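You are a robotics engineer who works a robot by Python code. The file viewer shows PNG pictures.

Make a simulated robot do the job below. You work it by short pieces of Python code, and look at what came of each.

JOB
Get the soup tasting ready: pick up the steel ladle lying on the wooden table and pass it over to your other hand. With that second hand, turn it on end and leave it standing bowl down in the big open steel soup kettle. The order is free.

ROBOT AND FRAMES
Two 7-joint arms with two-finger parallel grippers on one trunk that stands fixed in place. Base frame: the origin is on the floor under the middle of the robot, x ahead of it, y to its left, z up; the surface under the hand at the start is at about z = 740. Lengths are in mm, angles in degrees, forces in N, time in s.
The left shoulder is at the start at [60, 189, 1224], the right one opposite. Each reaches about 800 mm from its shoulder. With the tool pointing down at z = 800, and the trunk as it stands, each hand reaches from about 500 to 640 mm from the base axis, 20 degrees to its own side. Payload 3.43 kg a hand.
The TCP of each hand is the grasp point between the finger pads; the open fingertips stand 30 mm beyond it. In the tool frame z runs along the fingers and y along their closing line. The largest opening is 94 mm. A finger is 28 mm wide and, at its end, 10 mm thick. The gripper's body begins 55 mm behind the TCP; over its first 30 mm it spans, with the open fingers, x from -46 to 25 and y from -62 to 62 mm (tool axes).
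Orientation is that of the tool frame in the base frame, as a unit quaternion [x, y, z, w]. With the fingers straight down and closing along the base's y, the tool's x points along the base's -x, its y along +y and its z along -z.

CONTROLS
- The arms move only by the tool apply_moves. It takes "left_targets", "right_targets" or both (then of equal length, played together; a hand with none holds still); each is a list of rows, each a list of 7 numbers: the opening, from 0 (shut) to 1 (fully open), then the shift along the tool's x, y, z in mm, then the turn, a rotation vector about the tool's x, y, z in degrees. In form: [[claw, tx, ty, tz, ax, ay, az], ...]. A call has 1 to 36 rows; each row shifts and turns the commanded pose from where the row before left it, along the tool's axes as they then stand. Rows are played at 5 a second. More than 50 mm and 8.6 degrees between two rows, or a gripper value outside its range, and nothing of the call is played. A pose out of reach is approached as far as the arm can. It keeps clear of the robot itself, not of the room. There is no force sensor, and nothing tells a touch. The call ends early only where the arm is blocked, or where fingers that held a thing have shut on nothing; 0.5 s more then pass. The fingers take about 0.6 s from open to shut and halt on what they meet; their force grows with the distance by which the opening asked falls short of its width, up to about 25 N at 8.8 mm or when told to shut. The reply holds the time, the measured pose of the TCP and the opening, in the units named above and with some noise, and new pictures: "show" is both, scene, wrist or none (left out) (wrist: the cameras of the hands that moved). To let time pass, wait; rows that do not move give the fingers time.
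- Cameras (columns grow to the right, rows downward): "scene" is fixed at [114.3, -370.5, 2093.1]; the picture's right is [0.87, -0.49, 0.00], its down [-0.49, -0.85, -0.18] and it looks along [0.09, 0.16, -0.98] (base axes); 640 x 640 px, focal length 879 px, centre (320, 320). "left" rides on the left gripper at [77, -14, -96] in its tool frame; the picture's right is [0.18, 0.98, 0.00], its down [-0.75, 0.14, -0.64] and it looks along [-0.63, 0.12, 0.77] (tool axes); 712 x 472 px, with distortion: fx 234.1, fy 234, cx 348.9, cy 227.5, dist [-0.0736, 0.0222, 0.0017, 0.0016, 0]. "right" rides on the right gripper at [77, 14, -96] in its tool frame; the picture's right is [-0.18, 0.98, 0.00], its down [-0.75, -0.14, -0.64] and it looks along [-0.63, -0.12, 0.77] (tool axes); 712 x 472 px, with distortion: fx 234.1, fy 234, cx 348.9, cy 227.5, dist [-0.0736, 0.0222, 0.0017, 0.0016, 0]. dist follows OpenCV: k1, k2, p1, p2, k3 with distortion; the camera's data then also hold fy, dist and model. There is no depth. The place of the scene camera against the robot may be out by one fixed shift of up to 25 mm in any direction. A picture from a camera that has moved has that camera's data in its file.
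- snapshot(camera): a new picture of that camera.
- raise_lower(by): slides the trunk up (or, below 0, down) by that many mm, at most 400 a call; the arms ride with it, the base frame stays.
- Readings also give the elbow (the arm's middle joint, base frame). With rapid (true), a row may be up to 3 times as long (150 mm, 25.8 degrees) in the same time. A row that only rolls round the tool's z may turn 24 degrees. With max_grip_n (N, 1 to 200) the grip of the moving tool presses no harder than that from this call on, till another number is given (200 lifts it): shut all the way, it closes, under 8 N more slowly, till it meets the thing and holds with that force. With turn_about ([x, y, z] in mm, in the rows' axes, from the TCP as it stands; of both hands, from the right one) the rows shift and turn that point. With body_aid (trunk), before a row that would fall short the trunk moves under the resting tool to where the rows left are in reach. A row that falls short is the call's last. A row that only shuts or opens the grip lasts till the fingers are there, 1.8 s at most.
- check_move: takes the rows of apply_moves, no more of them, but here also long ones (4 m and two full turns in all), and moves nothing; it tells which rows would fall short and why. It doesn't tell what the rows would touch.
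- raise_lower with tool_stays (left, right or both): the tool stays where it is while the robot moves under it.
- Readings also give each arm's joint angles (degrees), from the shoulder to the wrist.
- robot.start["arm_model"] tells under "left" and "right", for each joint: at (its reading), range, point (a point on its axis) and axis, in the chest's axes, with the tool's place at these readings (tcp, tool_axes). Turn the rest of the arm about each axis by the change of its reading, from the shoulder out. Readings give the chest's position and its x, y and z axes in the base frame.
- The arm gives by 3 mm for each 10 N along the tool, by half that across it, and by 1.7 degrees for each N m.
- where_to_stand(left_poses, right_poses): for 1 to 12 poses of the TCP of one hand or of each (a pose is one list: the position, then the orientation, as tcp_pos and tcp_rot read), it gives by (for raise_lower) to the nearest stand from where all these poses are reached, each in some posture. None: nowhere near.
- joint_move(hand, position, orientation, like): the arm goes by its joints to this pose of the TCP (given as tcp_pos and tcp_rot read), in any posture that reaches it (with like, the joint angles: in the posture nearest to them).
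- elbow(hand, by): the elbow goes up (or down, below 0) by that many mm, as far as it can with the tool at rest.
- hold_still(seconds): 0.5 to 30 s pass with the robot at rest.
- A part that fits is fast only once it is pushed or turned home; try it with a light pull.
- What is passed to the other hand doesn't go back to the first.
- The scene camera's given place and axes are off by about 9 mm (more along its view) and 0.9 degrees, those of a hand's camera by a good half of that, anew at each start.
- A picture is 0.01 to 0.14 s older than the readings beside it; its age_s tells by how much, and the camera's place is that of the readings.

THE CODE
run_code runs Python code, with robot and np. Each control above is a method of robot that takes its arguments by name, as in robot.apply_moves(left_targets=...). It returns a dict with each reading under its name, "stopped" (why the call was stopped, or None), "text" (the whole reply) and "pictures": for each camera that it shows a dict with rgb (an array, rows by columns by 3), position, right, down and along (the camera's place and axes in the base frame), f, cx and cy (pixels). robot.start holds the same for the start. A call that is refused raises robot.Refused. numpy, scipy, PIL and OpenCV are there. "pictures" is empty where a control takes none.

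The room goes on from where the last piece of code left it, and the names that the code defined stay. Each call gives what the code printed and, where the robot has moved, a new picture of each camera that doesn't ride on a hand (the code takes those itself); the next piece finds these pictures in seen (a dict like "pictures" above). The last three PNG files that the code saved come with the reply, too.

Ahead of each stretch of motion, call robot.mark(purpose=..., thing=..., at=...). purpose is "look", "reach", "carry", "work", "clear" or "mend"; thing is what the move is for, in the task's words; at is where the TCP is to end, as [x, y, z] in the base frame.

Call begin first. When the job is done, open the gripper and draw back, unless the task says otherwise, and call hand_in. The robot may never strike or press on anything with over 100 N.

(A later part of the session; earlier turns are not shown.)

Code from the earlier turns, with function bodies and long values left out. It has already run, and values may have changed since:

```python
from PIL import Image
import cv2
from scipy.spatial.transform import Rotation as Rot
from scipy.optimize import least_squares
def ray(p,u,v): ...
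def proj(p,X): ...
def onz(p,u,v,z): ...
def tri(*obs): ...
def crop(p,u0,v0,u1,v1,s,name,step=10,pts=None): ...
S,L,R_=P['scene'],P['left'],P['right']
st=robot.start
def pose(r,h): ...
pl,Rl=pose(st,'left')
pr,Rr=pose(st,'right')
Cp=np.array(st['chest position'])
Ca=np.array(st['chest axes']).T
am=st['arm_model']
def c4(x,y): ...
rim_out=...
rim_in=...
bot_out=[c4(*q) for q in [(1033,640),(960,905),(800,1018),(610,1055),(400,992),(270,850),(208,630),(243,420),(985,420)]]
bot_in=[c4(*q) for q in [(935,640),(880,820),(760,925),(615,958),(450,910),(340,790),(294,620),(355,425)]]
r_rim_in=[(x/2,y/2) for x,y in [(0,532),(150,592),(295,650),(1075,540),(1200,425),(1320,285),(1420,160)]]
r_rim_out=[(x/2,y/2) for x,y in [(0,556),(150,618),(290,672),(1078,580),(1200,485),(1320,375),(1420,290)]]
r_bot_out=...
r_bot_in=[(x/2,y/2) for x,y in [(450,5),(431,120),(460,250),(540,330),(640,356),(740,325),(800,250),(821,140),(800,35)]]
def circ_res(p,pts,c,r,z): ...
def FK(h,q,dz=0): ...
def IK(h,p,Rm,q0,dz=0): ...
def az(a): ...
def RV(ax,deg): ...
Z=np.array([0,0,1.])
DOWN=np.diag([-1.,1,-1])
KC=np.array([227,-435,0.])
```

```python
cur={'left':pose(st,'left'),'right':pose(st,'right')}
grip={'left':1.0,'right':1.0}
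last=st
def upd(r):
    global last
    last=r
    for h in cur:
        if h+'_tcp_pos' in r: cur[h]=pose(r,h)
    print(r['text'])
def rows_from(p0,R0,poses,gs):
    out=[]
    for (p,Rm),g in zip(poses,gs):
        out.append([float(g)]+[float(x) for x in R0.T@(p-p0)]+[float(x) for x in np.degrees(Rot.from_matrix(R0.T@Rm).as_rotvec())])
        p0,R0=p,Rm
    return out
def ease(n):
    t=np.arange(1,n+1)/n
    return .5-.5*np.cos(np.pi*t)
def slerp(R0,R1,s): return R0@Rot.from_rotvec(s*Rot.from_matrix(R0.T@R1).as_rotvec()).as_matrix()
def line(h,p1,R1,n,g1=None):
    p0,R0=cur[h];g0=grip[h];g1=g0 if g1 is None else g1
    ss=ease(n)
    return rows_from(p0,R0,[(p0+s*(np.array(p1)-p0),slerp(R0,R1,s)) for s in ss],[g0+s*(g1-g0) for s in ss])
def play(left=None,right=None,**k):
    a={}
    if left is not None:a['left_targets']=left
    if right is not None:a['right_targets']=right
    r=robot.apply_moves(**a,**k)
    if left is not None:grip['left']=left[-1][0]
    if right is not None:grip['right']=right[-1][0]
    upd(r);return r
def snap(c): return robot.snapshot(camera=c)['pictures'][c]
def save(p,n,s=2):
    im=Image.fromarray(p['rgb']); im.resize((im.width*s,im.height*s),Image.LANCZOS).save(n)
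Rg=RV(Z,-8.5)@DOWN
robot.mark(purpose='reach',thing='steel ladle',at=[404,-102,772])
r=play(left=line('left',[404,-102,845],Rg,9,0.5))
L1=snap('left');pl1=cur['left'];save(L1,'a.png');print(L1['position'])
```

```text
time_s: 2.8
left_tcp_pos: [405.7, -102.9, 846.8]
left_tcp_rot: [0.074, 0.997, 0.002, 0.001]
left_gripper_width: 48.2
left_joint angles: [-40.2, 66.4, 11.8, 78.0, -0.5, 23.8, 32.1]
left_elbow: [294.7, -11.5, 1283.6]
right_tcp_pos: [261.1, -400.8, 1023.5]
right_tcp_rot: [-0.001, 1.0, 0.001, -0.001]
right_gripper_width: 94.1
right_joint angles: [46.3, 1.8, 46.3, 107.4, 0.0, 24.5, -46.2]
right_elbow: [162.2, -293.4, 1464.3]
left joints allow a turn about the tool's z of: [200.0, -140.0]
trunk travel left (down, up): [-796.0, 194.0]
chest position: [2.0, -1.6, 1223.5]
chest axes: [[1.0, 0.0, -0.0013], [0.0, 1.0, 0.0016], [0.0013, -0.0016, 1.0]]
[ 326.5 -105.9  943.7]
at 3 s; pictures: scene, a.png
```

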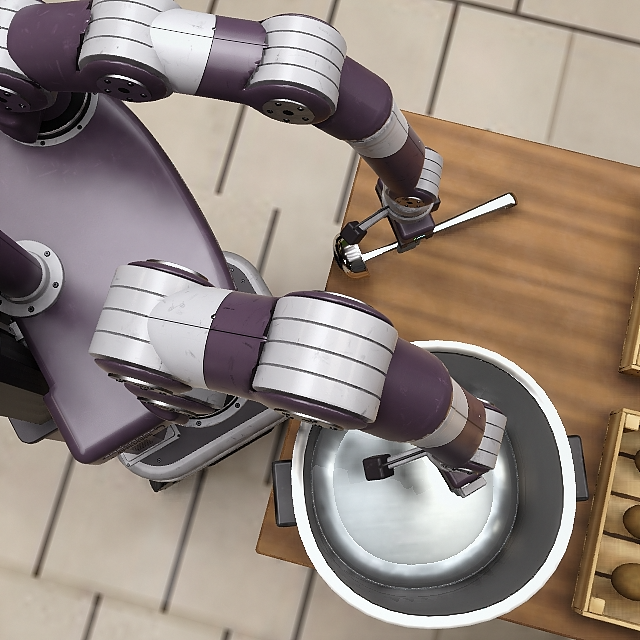

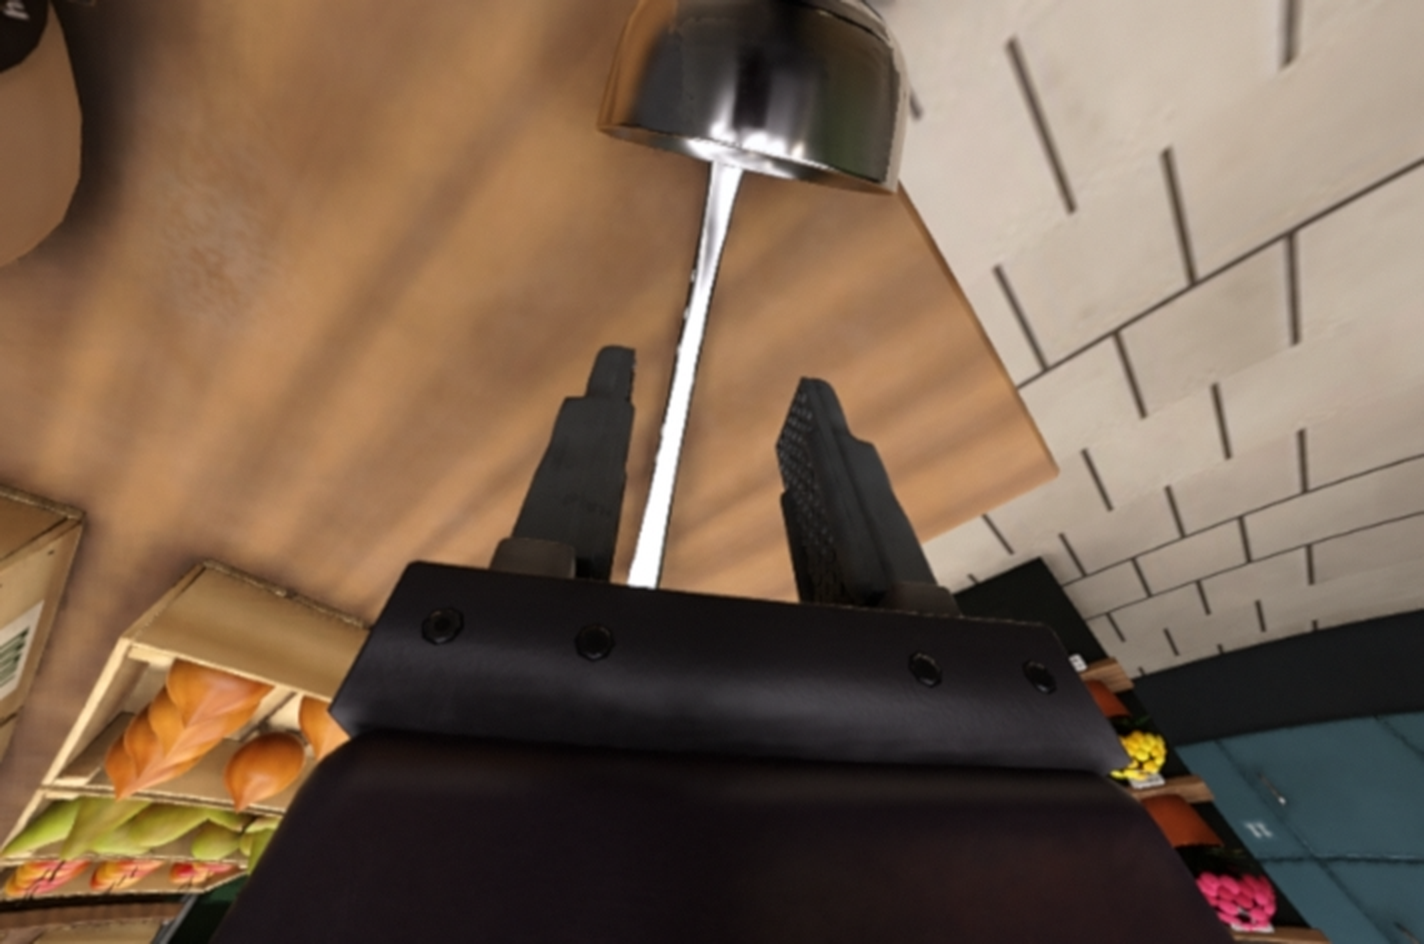

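```python
print('table corner',tri((L,441.7,177.7),(L1,529.5,236)), tri((L,441.7,177.7),(L1,529.5,236))[0])
print('crate1',tri((L,138,178.5),(L1,103,280.5)))
print('crate1 top',tri((L,114,192.5),(L1,60,318)))
print('crate2',tri((L,101,150),(L1,41.5,257)))
print('root',tri((L,344,58.5),(L1,363.3,82)))
print('rimL',tri((L,313.5,41),(L1,298.7,63)))
print('rimR',tri((L,379,68),(L1,447.5,96)))
crop(L1,280,0,470,130,7,'a.png')
crop(L1,270,130,450,310,7,'b.png')
# plane sweep on table texture
def ortho(p,z,xs,ys):
    X,Y=np.meshgrid(xs,ys);uv=proj(p,np.stack([X.ravel(),Y.ravel(),np.full(X.size,z)],1)).astype(np.float32)
    return cv2.remap(p['rgb'],uv[:,0].reshape(X.shape),uv[:,1].reshape(X.shape),cv2.INTER_CUBIC)
xs=np.arange(280,650,.5);ys=np.arange(140,-400,-.5)
Image.fromarray(np.hstack([ortho(L,740,xs,ys),ortho(L1,740,xs,ys)])).save('c.png')
```

```text
table corner (array([499.325, 117.144, 744.342]), [0.5, 0.5]) [499.325 117.144 744.342]
crate1 (array([ 600.251, -449.75 ,  749.221]), [0.2, 0.2])
crate1 top (array([ 594.104, -447.311,  808.706]), [0.1, 0.1])
crate2 (array([ 550.682, -493.89 ,  749.969]), [0.3, 0.3])
root (array([350.767, -93.972, 753.064]), [0.2, 0.2])
rimL (array([ 337.352, -131.27 ,  798.052]), [0.1, 0.1])
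rimR (array([349.485, -50.153, 801.226]), [0.2, 0.2])
at 3 s; pictures: a.png, b.png, c.png
```

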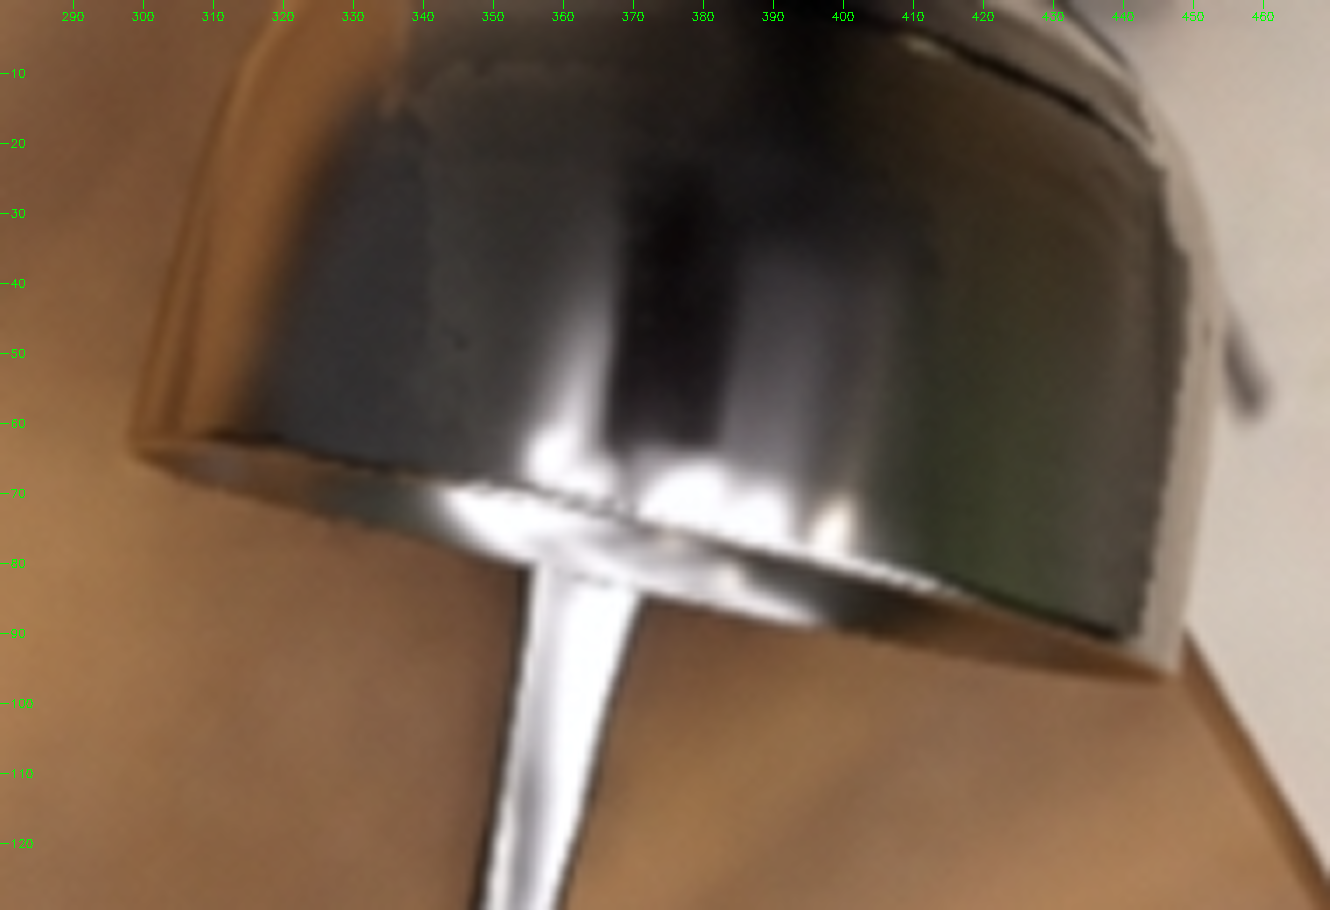

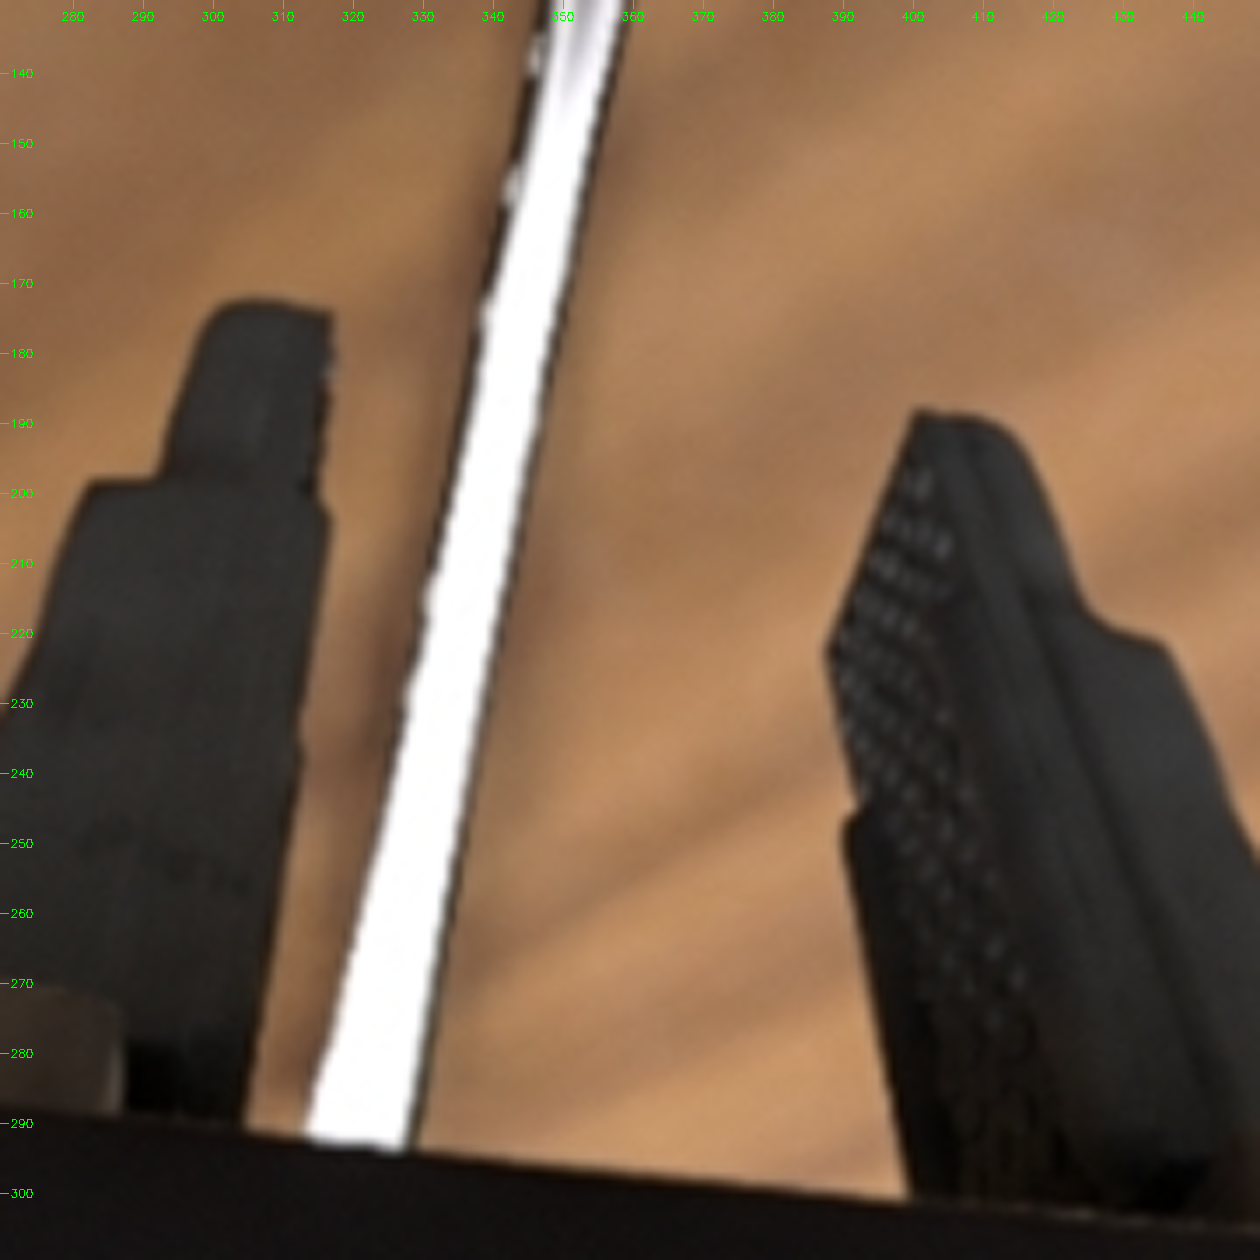

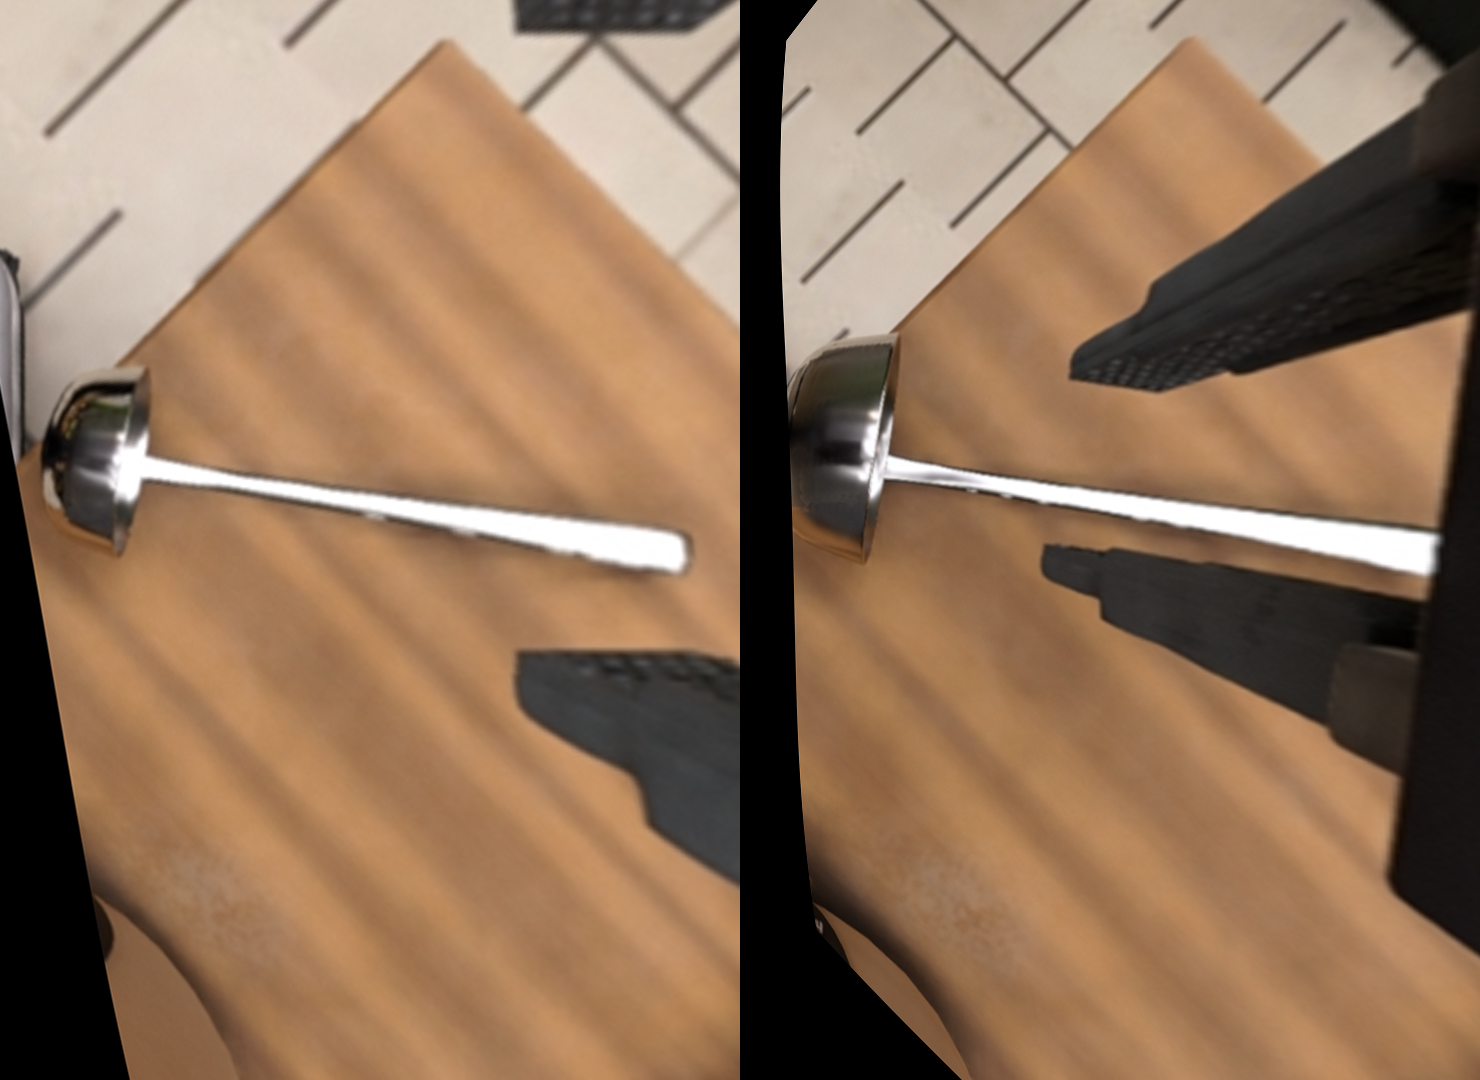

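```python
def bright(p,g=.55):
    q=dict(p);q['rgb']=(255*(p['rgb']/255.)**g).astype(np.uint8);return q
def tips(ps,w): return np.array([ps[0]+ps[1]@np.array([x,s*w/2,30]) for s in(-1,1) for x in (14,-14)])
crop(bright(L),240,150,480,290,6,'a.png',pts=proj(L,tips((pl,Rl),94)))
crop(bright(L1),240,150,480,290,6,'b.png',pts=proj(L1,tips(pl1,48.2)))
crop(bright(R_),220,150,460,290,6,'c.png',pts=proj(R_,tips((pr,Rr),94)))
print(proj(L,tips((pl,Rl),94)),proj(L1,tips(pl1,48.2)),proj(R_,tips((pr,Rr),94)))
print(Rl.T@(L['position']-pl),pl1[1].T@(L1['position']-pl1[0]),Rr.T@(R_['position']-pr))
for p,Rm in((L,Rl),(L1,pl1[1]),(R_,Rr)): print(np.array([p['right'],p['down'],p['along']])@Rm)
```

```text
[[272.842 158.213]
 [273.368 198.143]
 [426.158 184.695]
 [410.605 219.294]] [[312.563 168.096]
 [308.792 206.576]
 [391.513 181.436]
 [379.42  217.191]] [[267.564 187.575]
 [283.471 221.716]
 [420.145 160.79 ]
 [420.223 200.519]]
[ 76.593 -13.704 -98.022] [ 77.724 -14.258 -97.092] [ 77.261  17.149 -97.312]
[[ 0.186  0.982  0.002]
 [-0.751  0.143 -0.644]
 [-0.633  0.119  0.765]]
[[ 0.184  0.983  0.   ]
 [-0.754  0.141 -0.642]
 [-0.631  0.118  0.767]]
[[-0.188  0.982 -0.   ]
 [-0.752 -0.144 -0.643]
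 [-0.632 -0.121  0.765]]
at 3 s; pictures: a.png, b.png, c.png
```

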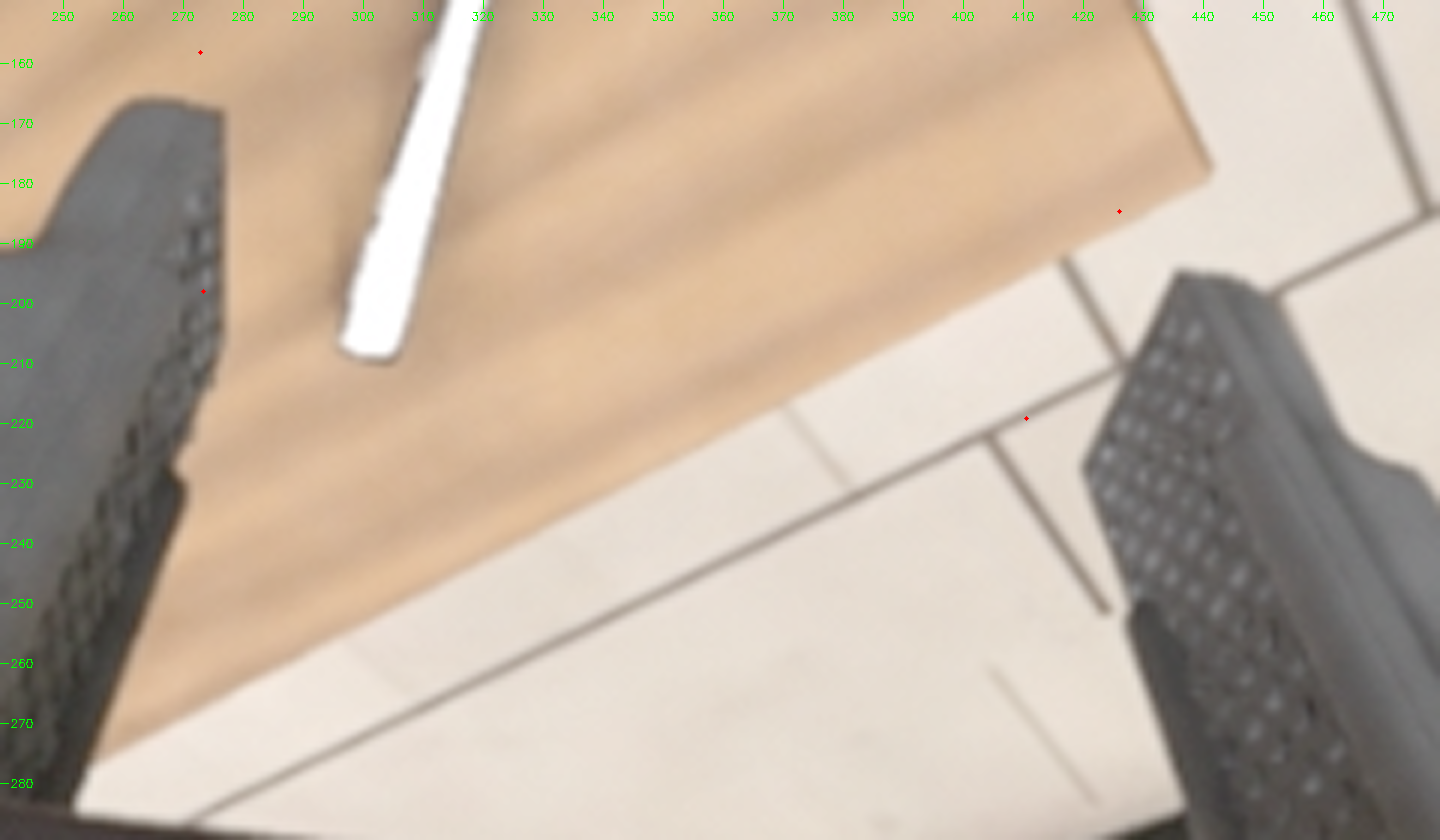

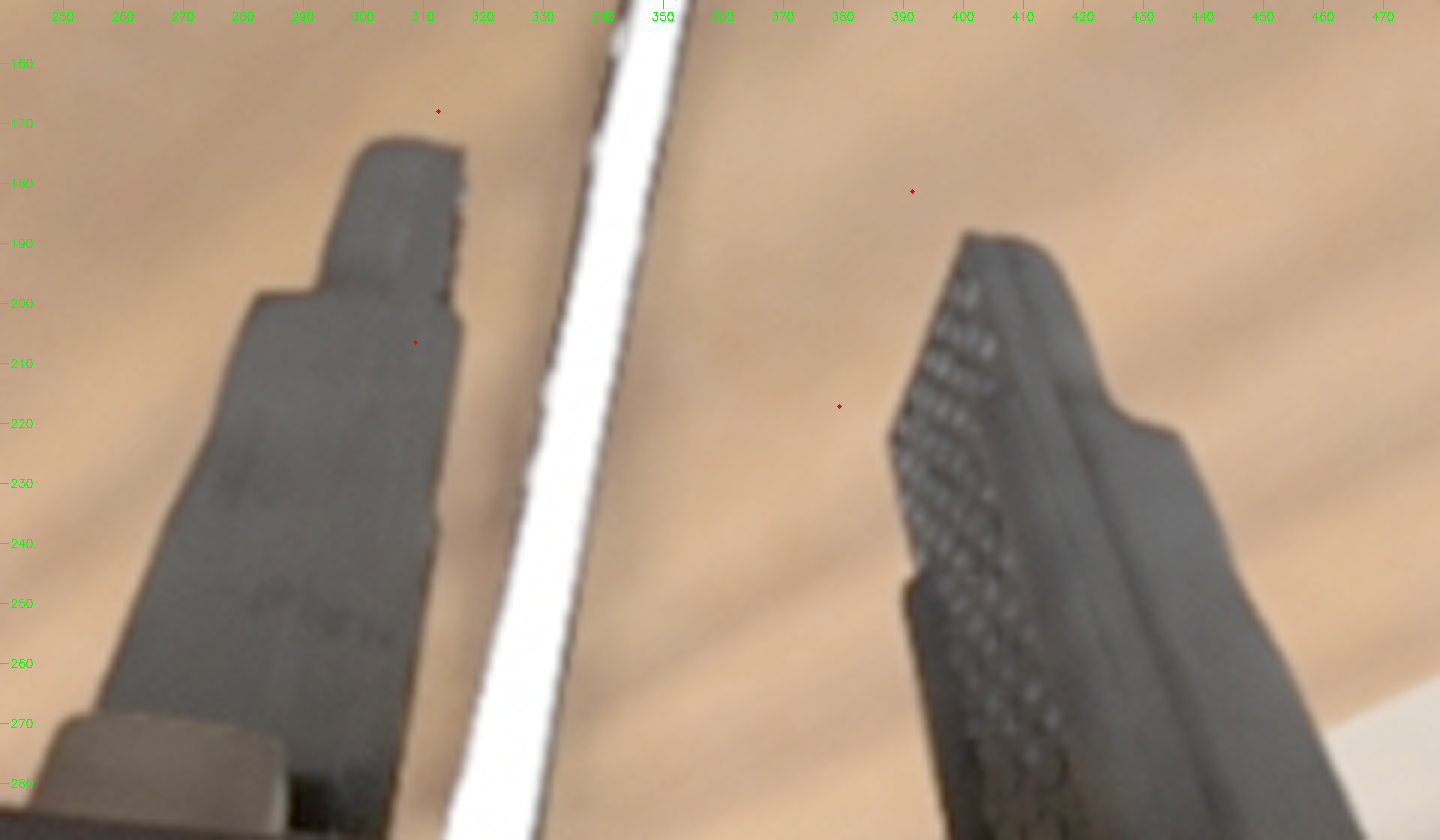

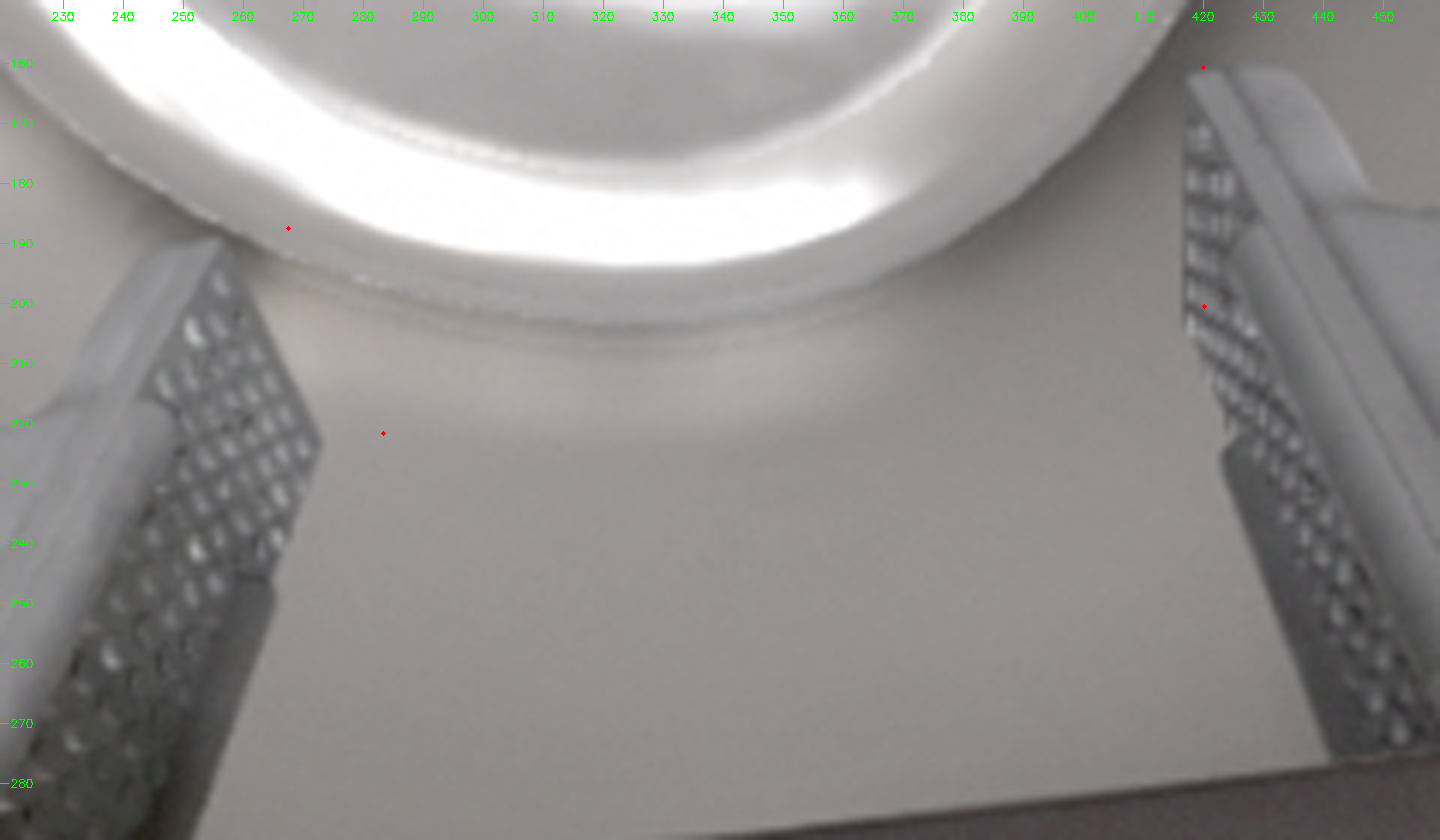

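```python
for i in range(3):
    p=snap('left');print(p['position'],p['along'])
def orth(M):
    U,_,V=np.linalg.svd(M);return U@V
NOM={'left':(np.array([77,-14,-96.]),orth(np.array([[0.185,0.9827,0],[-0.7525,0.1417,-0.643],[-0.632,0.119,0.766]]).T)),
     'right':(np.array([77,14,-96.]),orth(np.array([[-0.185,0.9827,0],[-0.7525,-0.1417,-0.643],[-0.632,-0.119,0.766]]).T))}
def cam(pic,ps,h,x=None):
    x=MX[h] if x is None else x
    q=dict(pic);t,Rm=NOM[h];Rm=ps[1]@Rot.from_rotvec(np.radians(x[3:6])).as_matrix()@Rm
    q['position']=ps[0]+ps[1]@(t+x[:3]);q['right'],q['down'],q['along']=Rm.T;return q
I0=(np.zeros(3),np.eye(3))
corr=[((441.7,177.9),(529.5,236)),((138,178.5),(103,280.5)),((114,192.5),(60,318)),((101,150),(41.5,257)),((344,58.5),(363.3,82))]
def fl(x):
    c=cam(L,I0,'left',x)
    a=proj(c,tips(I0,94+x[6]));b=proj(c,tips(I0,48.2+x[6]))
    res=np.r_[(a[[0,2,3]]-[[276.7,167.7],[435.7,194.3],[419.8,227.5]]).ravel(),a[1,0]-276.8,(b[[0,2,3]]-[[317,174],[400.4,188],[387.5,222.5]]).ravel()]/.5
    return np.r_[res,x[:3]/3,x[3:6]/.4,x[6]/1.5]
s=least_squares(fl,np.zeros(7));print(s.x,s.fun.round(1));MX={'left':s.x}
gap=s.x[6]
def fr(x):
    a=proj(cam(R_,I0,'right',x),tips(I0,94.1+gap))
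    return np.r_[(a[[0,1,2]]-[[256.3,189],[273.2,223.2],[417.3,162]]).ravel()/.5,(a[3,0]-417)/.5,x[:3]/3,x[3:6]/.4]
s=least_squares(fr,np.zeros(6));print(s.x,s.fun.round(1));MX['right']=s.x
La,Lb=cam(L,(pl,Rl),'left'),cam(L1,pl1,'left')
for a,b in corr: print(tri((La,*a),(Lb,*b)))
def ncc(a,b):
    def f(i):
        g=cv2.cvtColor(i,cv2.COLOR_RGB2GRAY).astype(np.float32);g=cv2.GaussianBlur(g,(0,0),2)-cv2.GaussianBlur(g,(0,0),10);return (g-g.mean())/g.std()
    return float((f(a)*f(b)).mean())
for nm,(x0,x1,y0,y1) in {'stain':(360,430,-345,-270),'near':(360,425,-250,-135),'edge':(370,440,-10,70),'corner':(470,540,70,125),'mid':(430,560,-380,-250)}.items():
    xs=np.arange(x0,x1,.5);ys=np.arange(y0,y1,.5);zs=np.arange(725,765,.5)
    sc=[ncc(ortho(La,z,xs,ys),ortho(Lb,z,xs,ys)) for z in zs];print(nm,zs[np.argmax(sc)],round(max(sc),2))
for z in (748,752):
  print(z)
  for (u0,u1,v) in [(354.5,371.5,84),(347.5,360.5,128),(342.3,353.8,155),(337.5,349.5,180),(329.8,341.8,220),(320.5,334.3,265)]:
    a,b=onz(Lb,u0,v-1,z),onz(Lb,u1,v+1,z);print((a+b)/2,np.linalg.norm(a-b).round(1))
  print('tip',onz(La,301,209.7,z))
```

```text
[ 326.5 -105.9  943.7] [ 0.643  0.026 -0.765]
[ 326.5 -105.9  943.7] [ 0.643  0.026 -0.765]
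[ 326.5 -105.9  943.7] [ 0.643  0.026 -0.765]
[ 2.158 -4.305  3.088  0.01  -0.051  0.227  2.423] [ 0.3 -0.2  0.3 -0.9 -1.   0.7  0.8 -0.7 -0.3  0.3 -0.6 -0.1  1.3  0.7
 -1.4  1.   0.  -0.1  0.6  1.6]
[-1.464  6.033  2.702 -0.128 -0.109 -0.464] [ 0.1 -0.5  0.4  0.8 -0.3 -0.3  0.1 -0.5  2.   0.9 -0.3 -0.3 -1.2]
(array([496.273, 110.405, 742.769]), [0.6, 0.6])
(array([ 592.296, -449.187,  749.072]), [1.4, 1.4])
(array([ 586.623, -447.314,  807.288]), [1.0, 1.0])
(array([ 543.649, -492.978,  749.391]), [1.5, 1.5])
(array([347.162, -98.419, 762.801]), [0.6, 0.6])
stain 749.5 0.86
near 742.5 0.84
edge 725.0 0.6
corner 726.0 0.79
mid 747.0 0.87
748
[350.784 -98.081 748.   ] 12.3
[ 382.318 -103.033  748.   ] 10.5
[ 405.149 -107.022  748.   ] 10.0
[ 429.345 -110.41   748.   ] 11.2
[ 476.423 -117.512  748.   ] 12.7
[ 548.006 -128.117  748.   ] 17.3
tip [ 611.527 -139.951  748.   ]
752
[350.235 -98.323 752.   ] 12.1
[ 381.11  -103.172  752.   ] 10.3
[ 403.464 -107.078  752.   ] 9.8
[ 427.155 -110.395  752.   ] 10.9
[ 473.25  -117.348  752.   ] 12.5
[ 543.338 -127.732  752.   ] 17.0
tip [ 608.543 -139.487  752.   ]
at 3 s; pictures: none, as the robot has not moved
```

```python
def tpose(pic,h):
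    t,Rm=NOM[h];Rc=orth(np.stack([pic['right'],pic['down'],pic['along']],1));Rt=Rc@Rm.T
    return np.array(pic['position'])-Rt@t,Rt
def cc(pic,h): return cam(pic,tpose(pic,h),h)
print(tpose(L,'left')[0],tpose(L1,'left')[0],pl1[0],tpose(R_,'right')[0],pr)
print(tpose(L1,'left')[1],pl1[1])
La,Lb=cc(L,'left'),cc(L1,'left')
for a,b in corr: print(tri((La,*a),(Lb,*b)))
for nm,(x0,x1,y0,y1) in {'stain':(360,430,-345,-270),'near':(360,425,-250,-135),'edge':(370,440,-10,70),'corner':(470,540,70,125),'mid':(430,560,-380,-250),'up':(450,520,10,60)}.items():
    xs=np.arange(x0,x1,.5);ys=np.arange(y0,y1,.5);zs=np.arange(725,765,.5)
    sc=[ncc(ortho(La,z,xs,ys),ortho(Lb,z,xs,ys)) for z in zs];print(nm,zs[np.argmax(sc)],round(max(sc),2))
for z in (748,):
  for (u0,u1,v) in [(354.5,371.5,84),(347.5,360.5,128),(342.3,353.8,155),(337.5,349.5,180),(329.8,341.8,220),(320.5,334.3,265)]:
    a,b=onz(Lb,u0,v-1,z),onz(Lb,u1,v+1,z);print((a+b)/2,np.linalg.norm(a-b).round(1))
  print('tip',onz(La,301,209.7,z))
xs=np.arange(280,650,.3);ys=np.arange(-40,-170,-.3)
Image.fromarray(np.vstack([ortho(La,748,xs,ys),ortho(Lb,748,xs,ys),ortho(S,748,xs,ys)])).save('c.png')
```

```text
[ 406.496  -76.956 1038.258] [ 404.813 -103.165  847.78 ] [ 405.7 -102.9  846.8] [ 260.856 -398.091 1025.069] [ 261.1 -401.  1023.7]
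[[-0.989  0.149  0.001]
 [ 0.149  0.989  0.004]
 [-0.     0.004 -1.   ]] [[-0.989  0.148  0.002]
 [ 0.148  0.989  0.004]
 [-0.002  0.004 -1.   ]]
(array([498.64 , 112.988, 740.613]), [0.0, 0.0])
(array([ 597.374, -455.964,  745.747]), [0.1, 0.1])
(array([ 591.031, -453.298,  805.508]), [0.2, 0.2])
(array([ 547.437, -499.93 ,  746.527]), [0.1, 0.1])
(array([348.818, -98.158, 747.176]), [0.1, 0.1])
stain 758.0 0.84
near 740.5 0.92
edge 728.0 0.66
corner 733.5 0.77
mid 744.0 0.94
up 738.5 0.36
[349.909 -98.219 748.   ] 12.4
[ 381.596 -103.241  748.   ] 10.5
[ 404.53  -107.283  748.   ] 10.0
[ 428.827 -110.72   748.   ] 11.2
[ 476.077 -117.917  748.   ] 12.8
[ 547.859 -128.656  748.   ] 17.4
tip [ 614.755 -140.186  748.   ]
at 3 s; pictures: c.png
```

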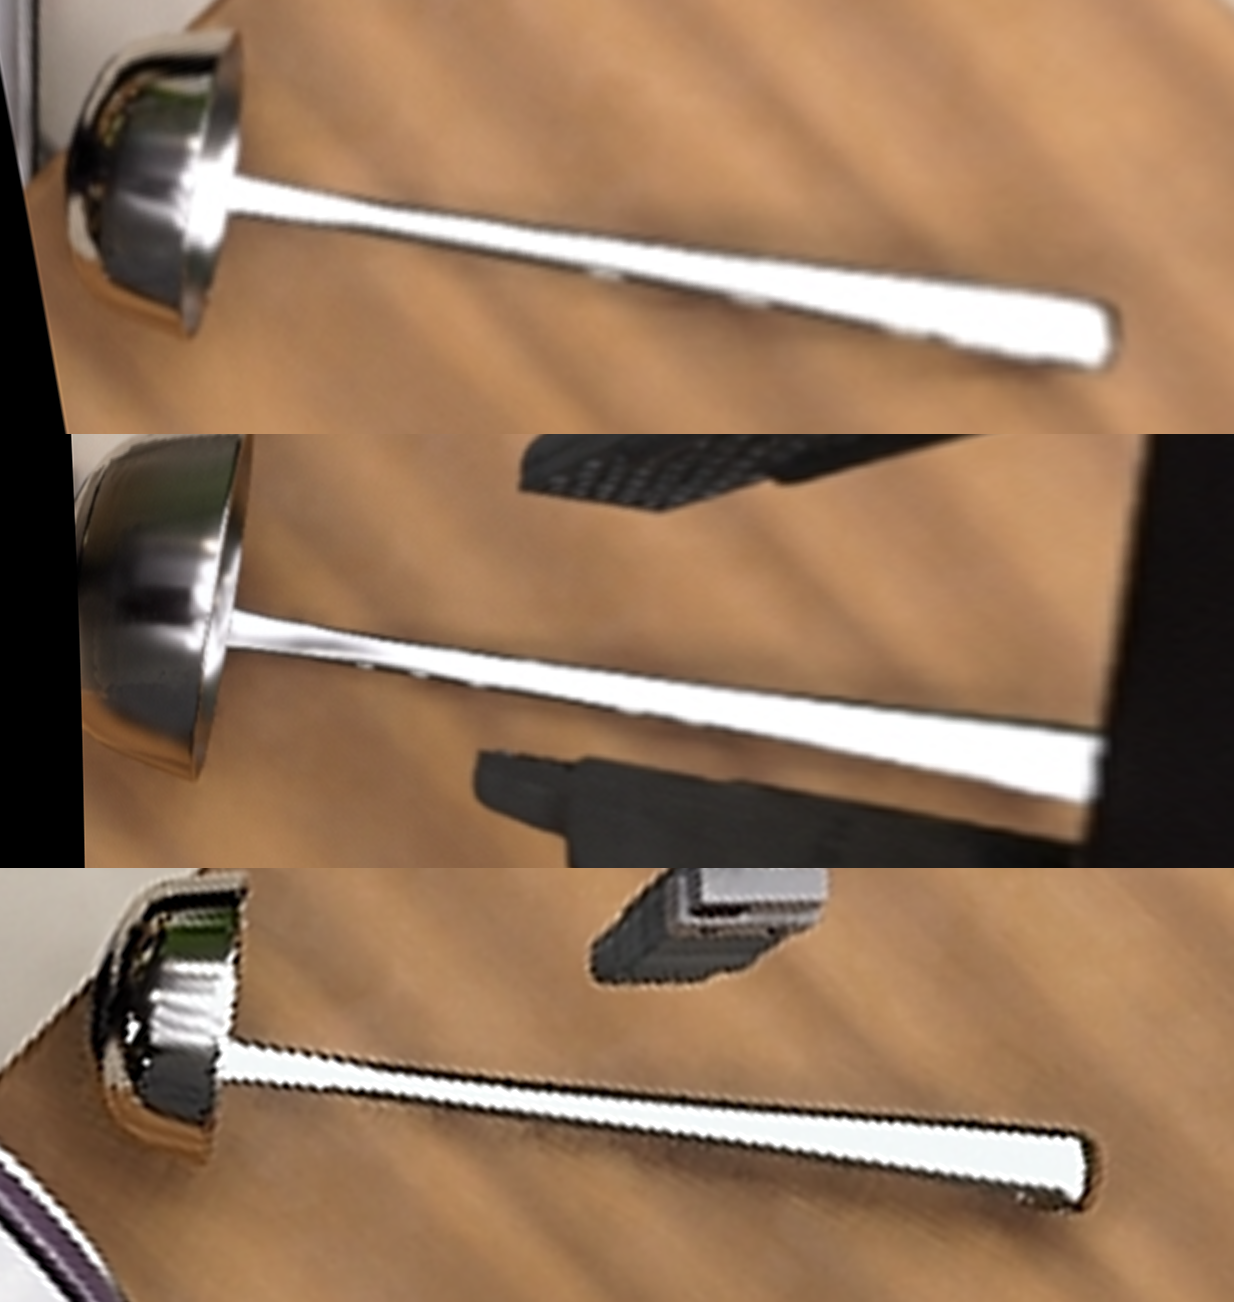

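```python
cur['left']=tpose(L1,'left')
r=play(left=line('left',[404,-107.2,773.3],RV(Z,-8.7)@DOWN,7,0.3))
L2=snap('left');save(L2,'a.png');cur['left']=tpose(L2,'left');print(cur['left'])
Lc=cc(L2,'left')
crop(bright(L2,.7),270,110,450,300,6,'b.png',pts=proj(Lc,tips(cur['left'],r['left_gripper_width']+gap)))
```

```text
time_s: 4.7
left_tcp_pos: [403.4, -106.5, 771.7]
left_tcp_rot: [0.075, 0.997, 0.001, 0.001]
left_gripper_width: 29.4
left_joint angles: [-40.6, 80.0, 10.9, 66.3, -0.2, 22.6, 32.2]
left_elbow: [299.9, -13.4, 1212.5]
right_tcp_pos: [261.0, -400.7, 1023.6]
right_tcp_rot: [-0.001, 1.0, 0.001, -0.001]
right_gripper_width: 94.1
right_joint angles: [46.3, 1.8, 46.3, 107.4, 0.0, 24.5, -46.2]
right_elbow: [162.2, -293.4, 1464.3]
left joints allow a turn about the tool's z of: [200.0, -140.0]
trunk travel left (down, up): [-796.0, 194.0]
chest position: [1.9, -1.5, 1223.5]
chest axes: [[1.0, 0.0, -0.0012], [0.0, 1.0, 0.0016], [0.0012, -0.0016, 1.0]]
(array([ 404.334, -106.703,  772.025]), array([[-0.989,  0.149, -0.001],
       [ 0.149,  0.989,  0.   ],
       [ 0.001, -0.   , -1.   ]]))
at 5 s; pictures: scene, a.png, b.png
```

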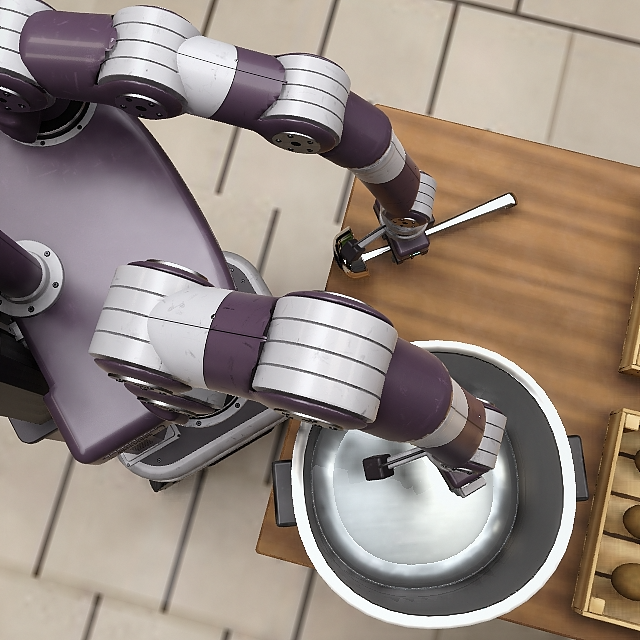

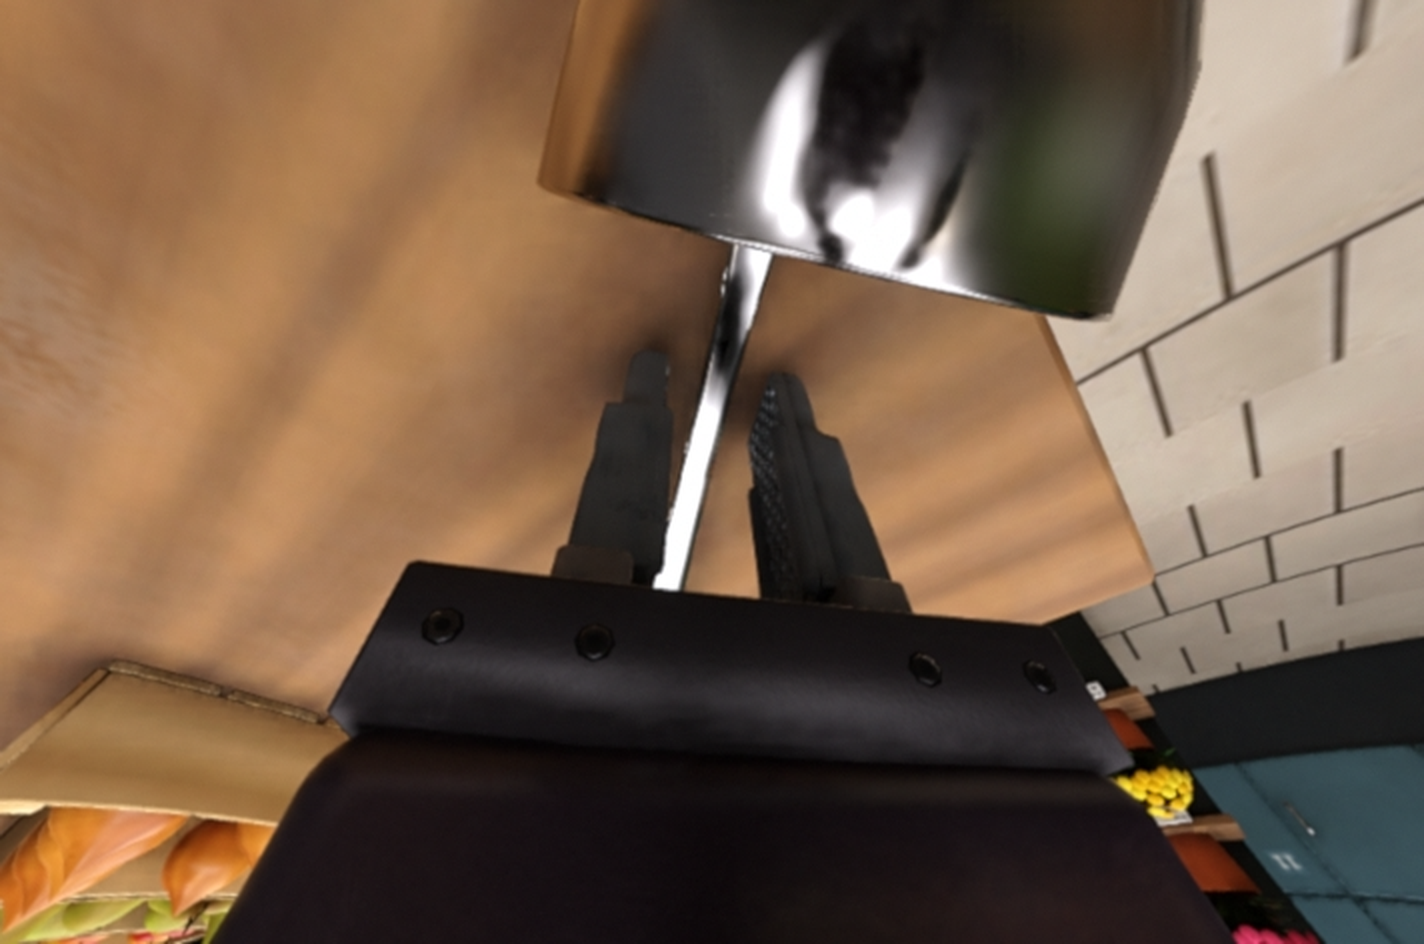

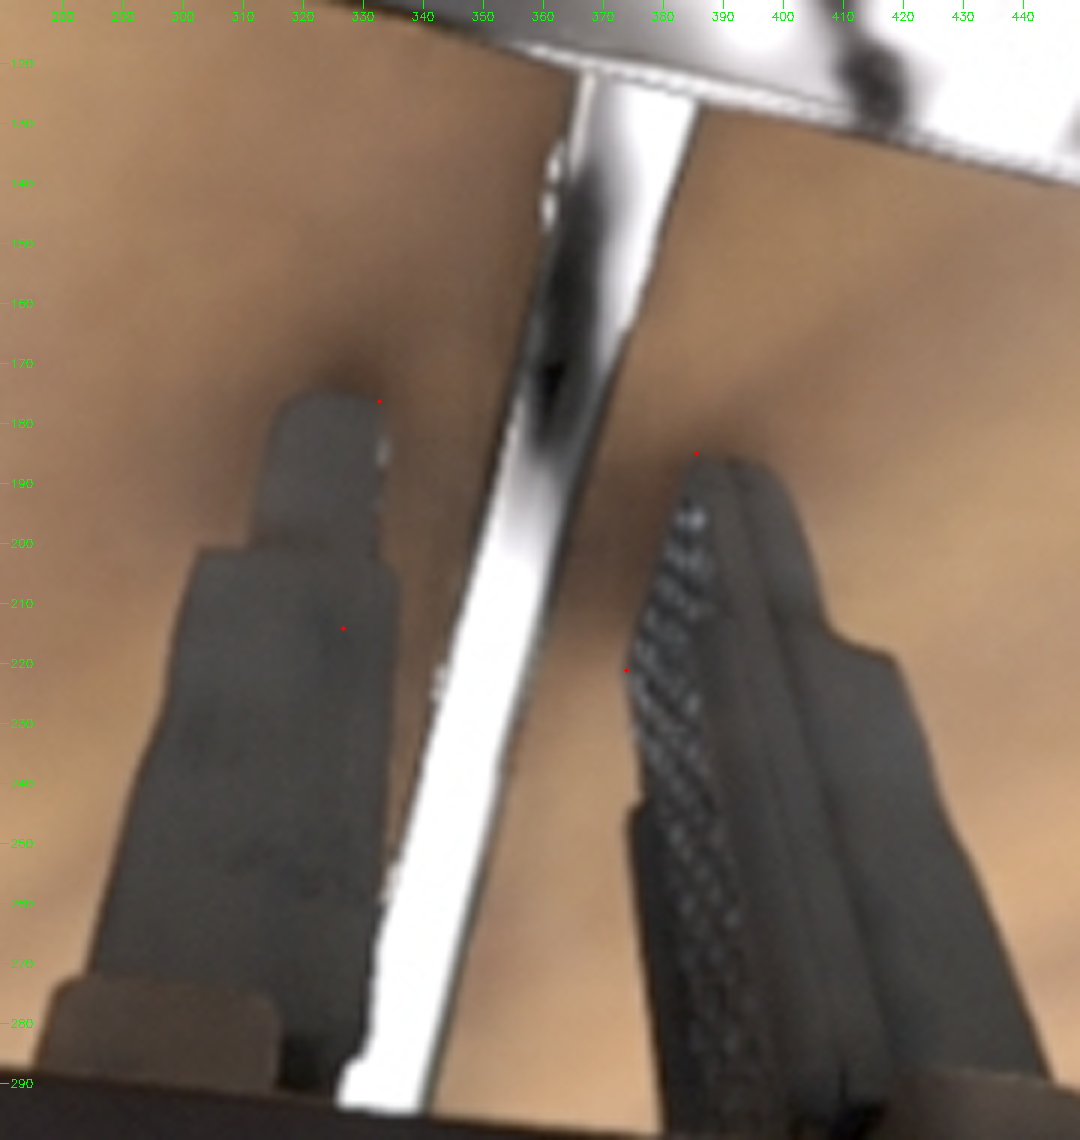

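```python
print(tri((La,441.7,177.9),(Lb,529.5,236),(Lc,577.5,289)),tri((Lb,529.5,236),(Lc,577.5,289)))
print(tri((La,138,178.5),(Lb,103,280.5),(Lc,56,329.5)))
for nm,(x0,x1,y0,y1) in {'near':(375,440,-260,-145),'edge':(400,450,-20,70),'corner':(470,510,70,125),'mid':(430,540,-380,-220),'up':(420,500,-40,20)}.items():
    xs=np.arange(x0,x1,.5);ys=np.arange(y0,y1,.5);zs=np.arange(725,765,.5)
    sc=[ncc(ortho(Lc,z,xs,ys),ortho(Lb,z,xs,ys)) for z in zs];print(nm,zs[np.argmax(sc)],round(max(sc),2))
xs=np.arange(340,560,.2);ys=np.arange(-80,-140,-.2)
Image.fromarray(np.vstack([ortho(La,748,xs,ys),ortho(Lb,748,xs,ys),ortho(Lc,748,xs,ys)])).save('c.png')
print('rim top',tri((Lb,373,73.5),(Lc,422,133)))
```

```text
(array([499.883, 114.356, 738.428]), [0.3, 0.7, 0.5]) (array([503.21 , 118.518, 735.555]), [0.2, 0.2])
(array([ 601.426, -461.34 ,  740.786]), [0.6, 1.8, 1.3])
near 761.0 0.21
edge 744.5 0.37
corner 730.0 0.52
mid 725.0 0.09
up 762.0 0.03
rim top (array([336.001, -99.105, 822.576]), [0.6, 0.6])
at 5 s; pictures: c.png
```

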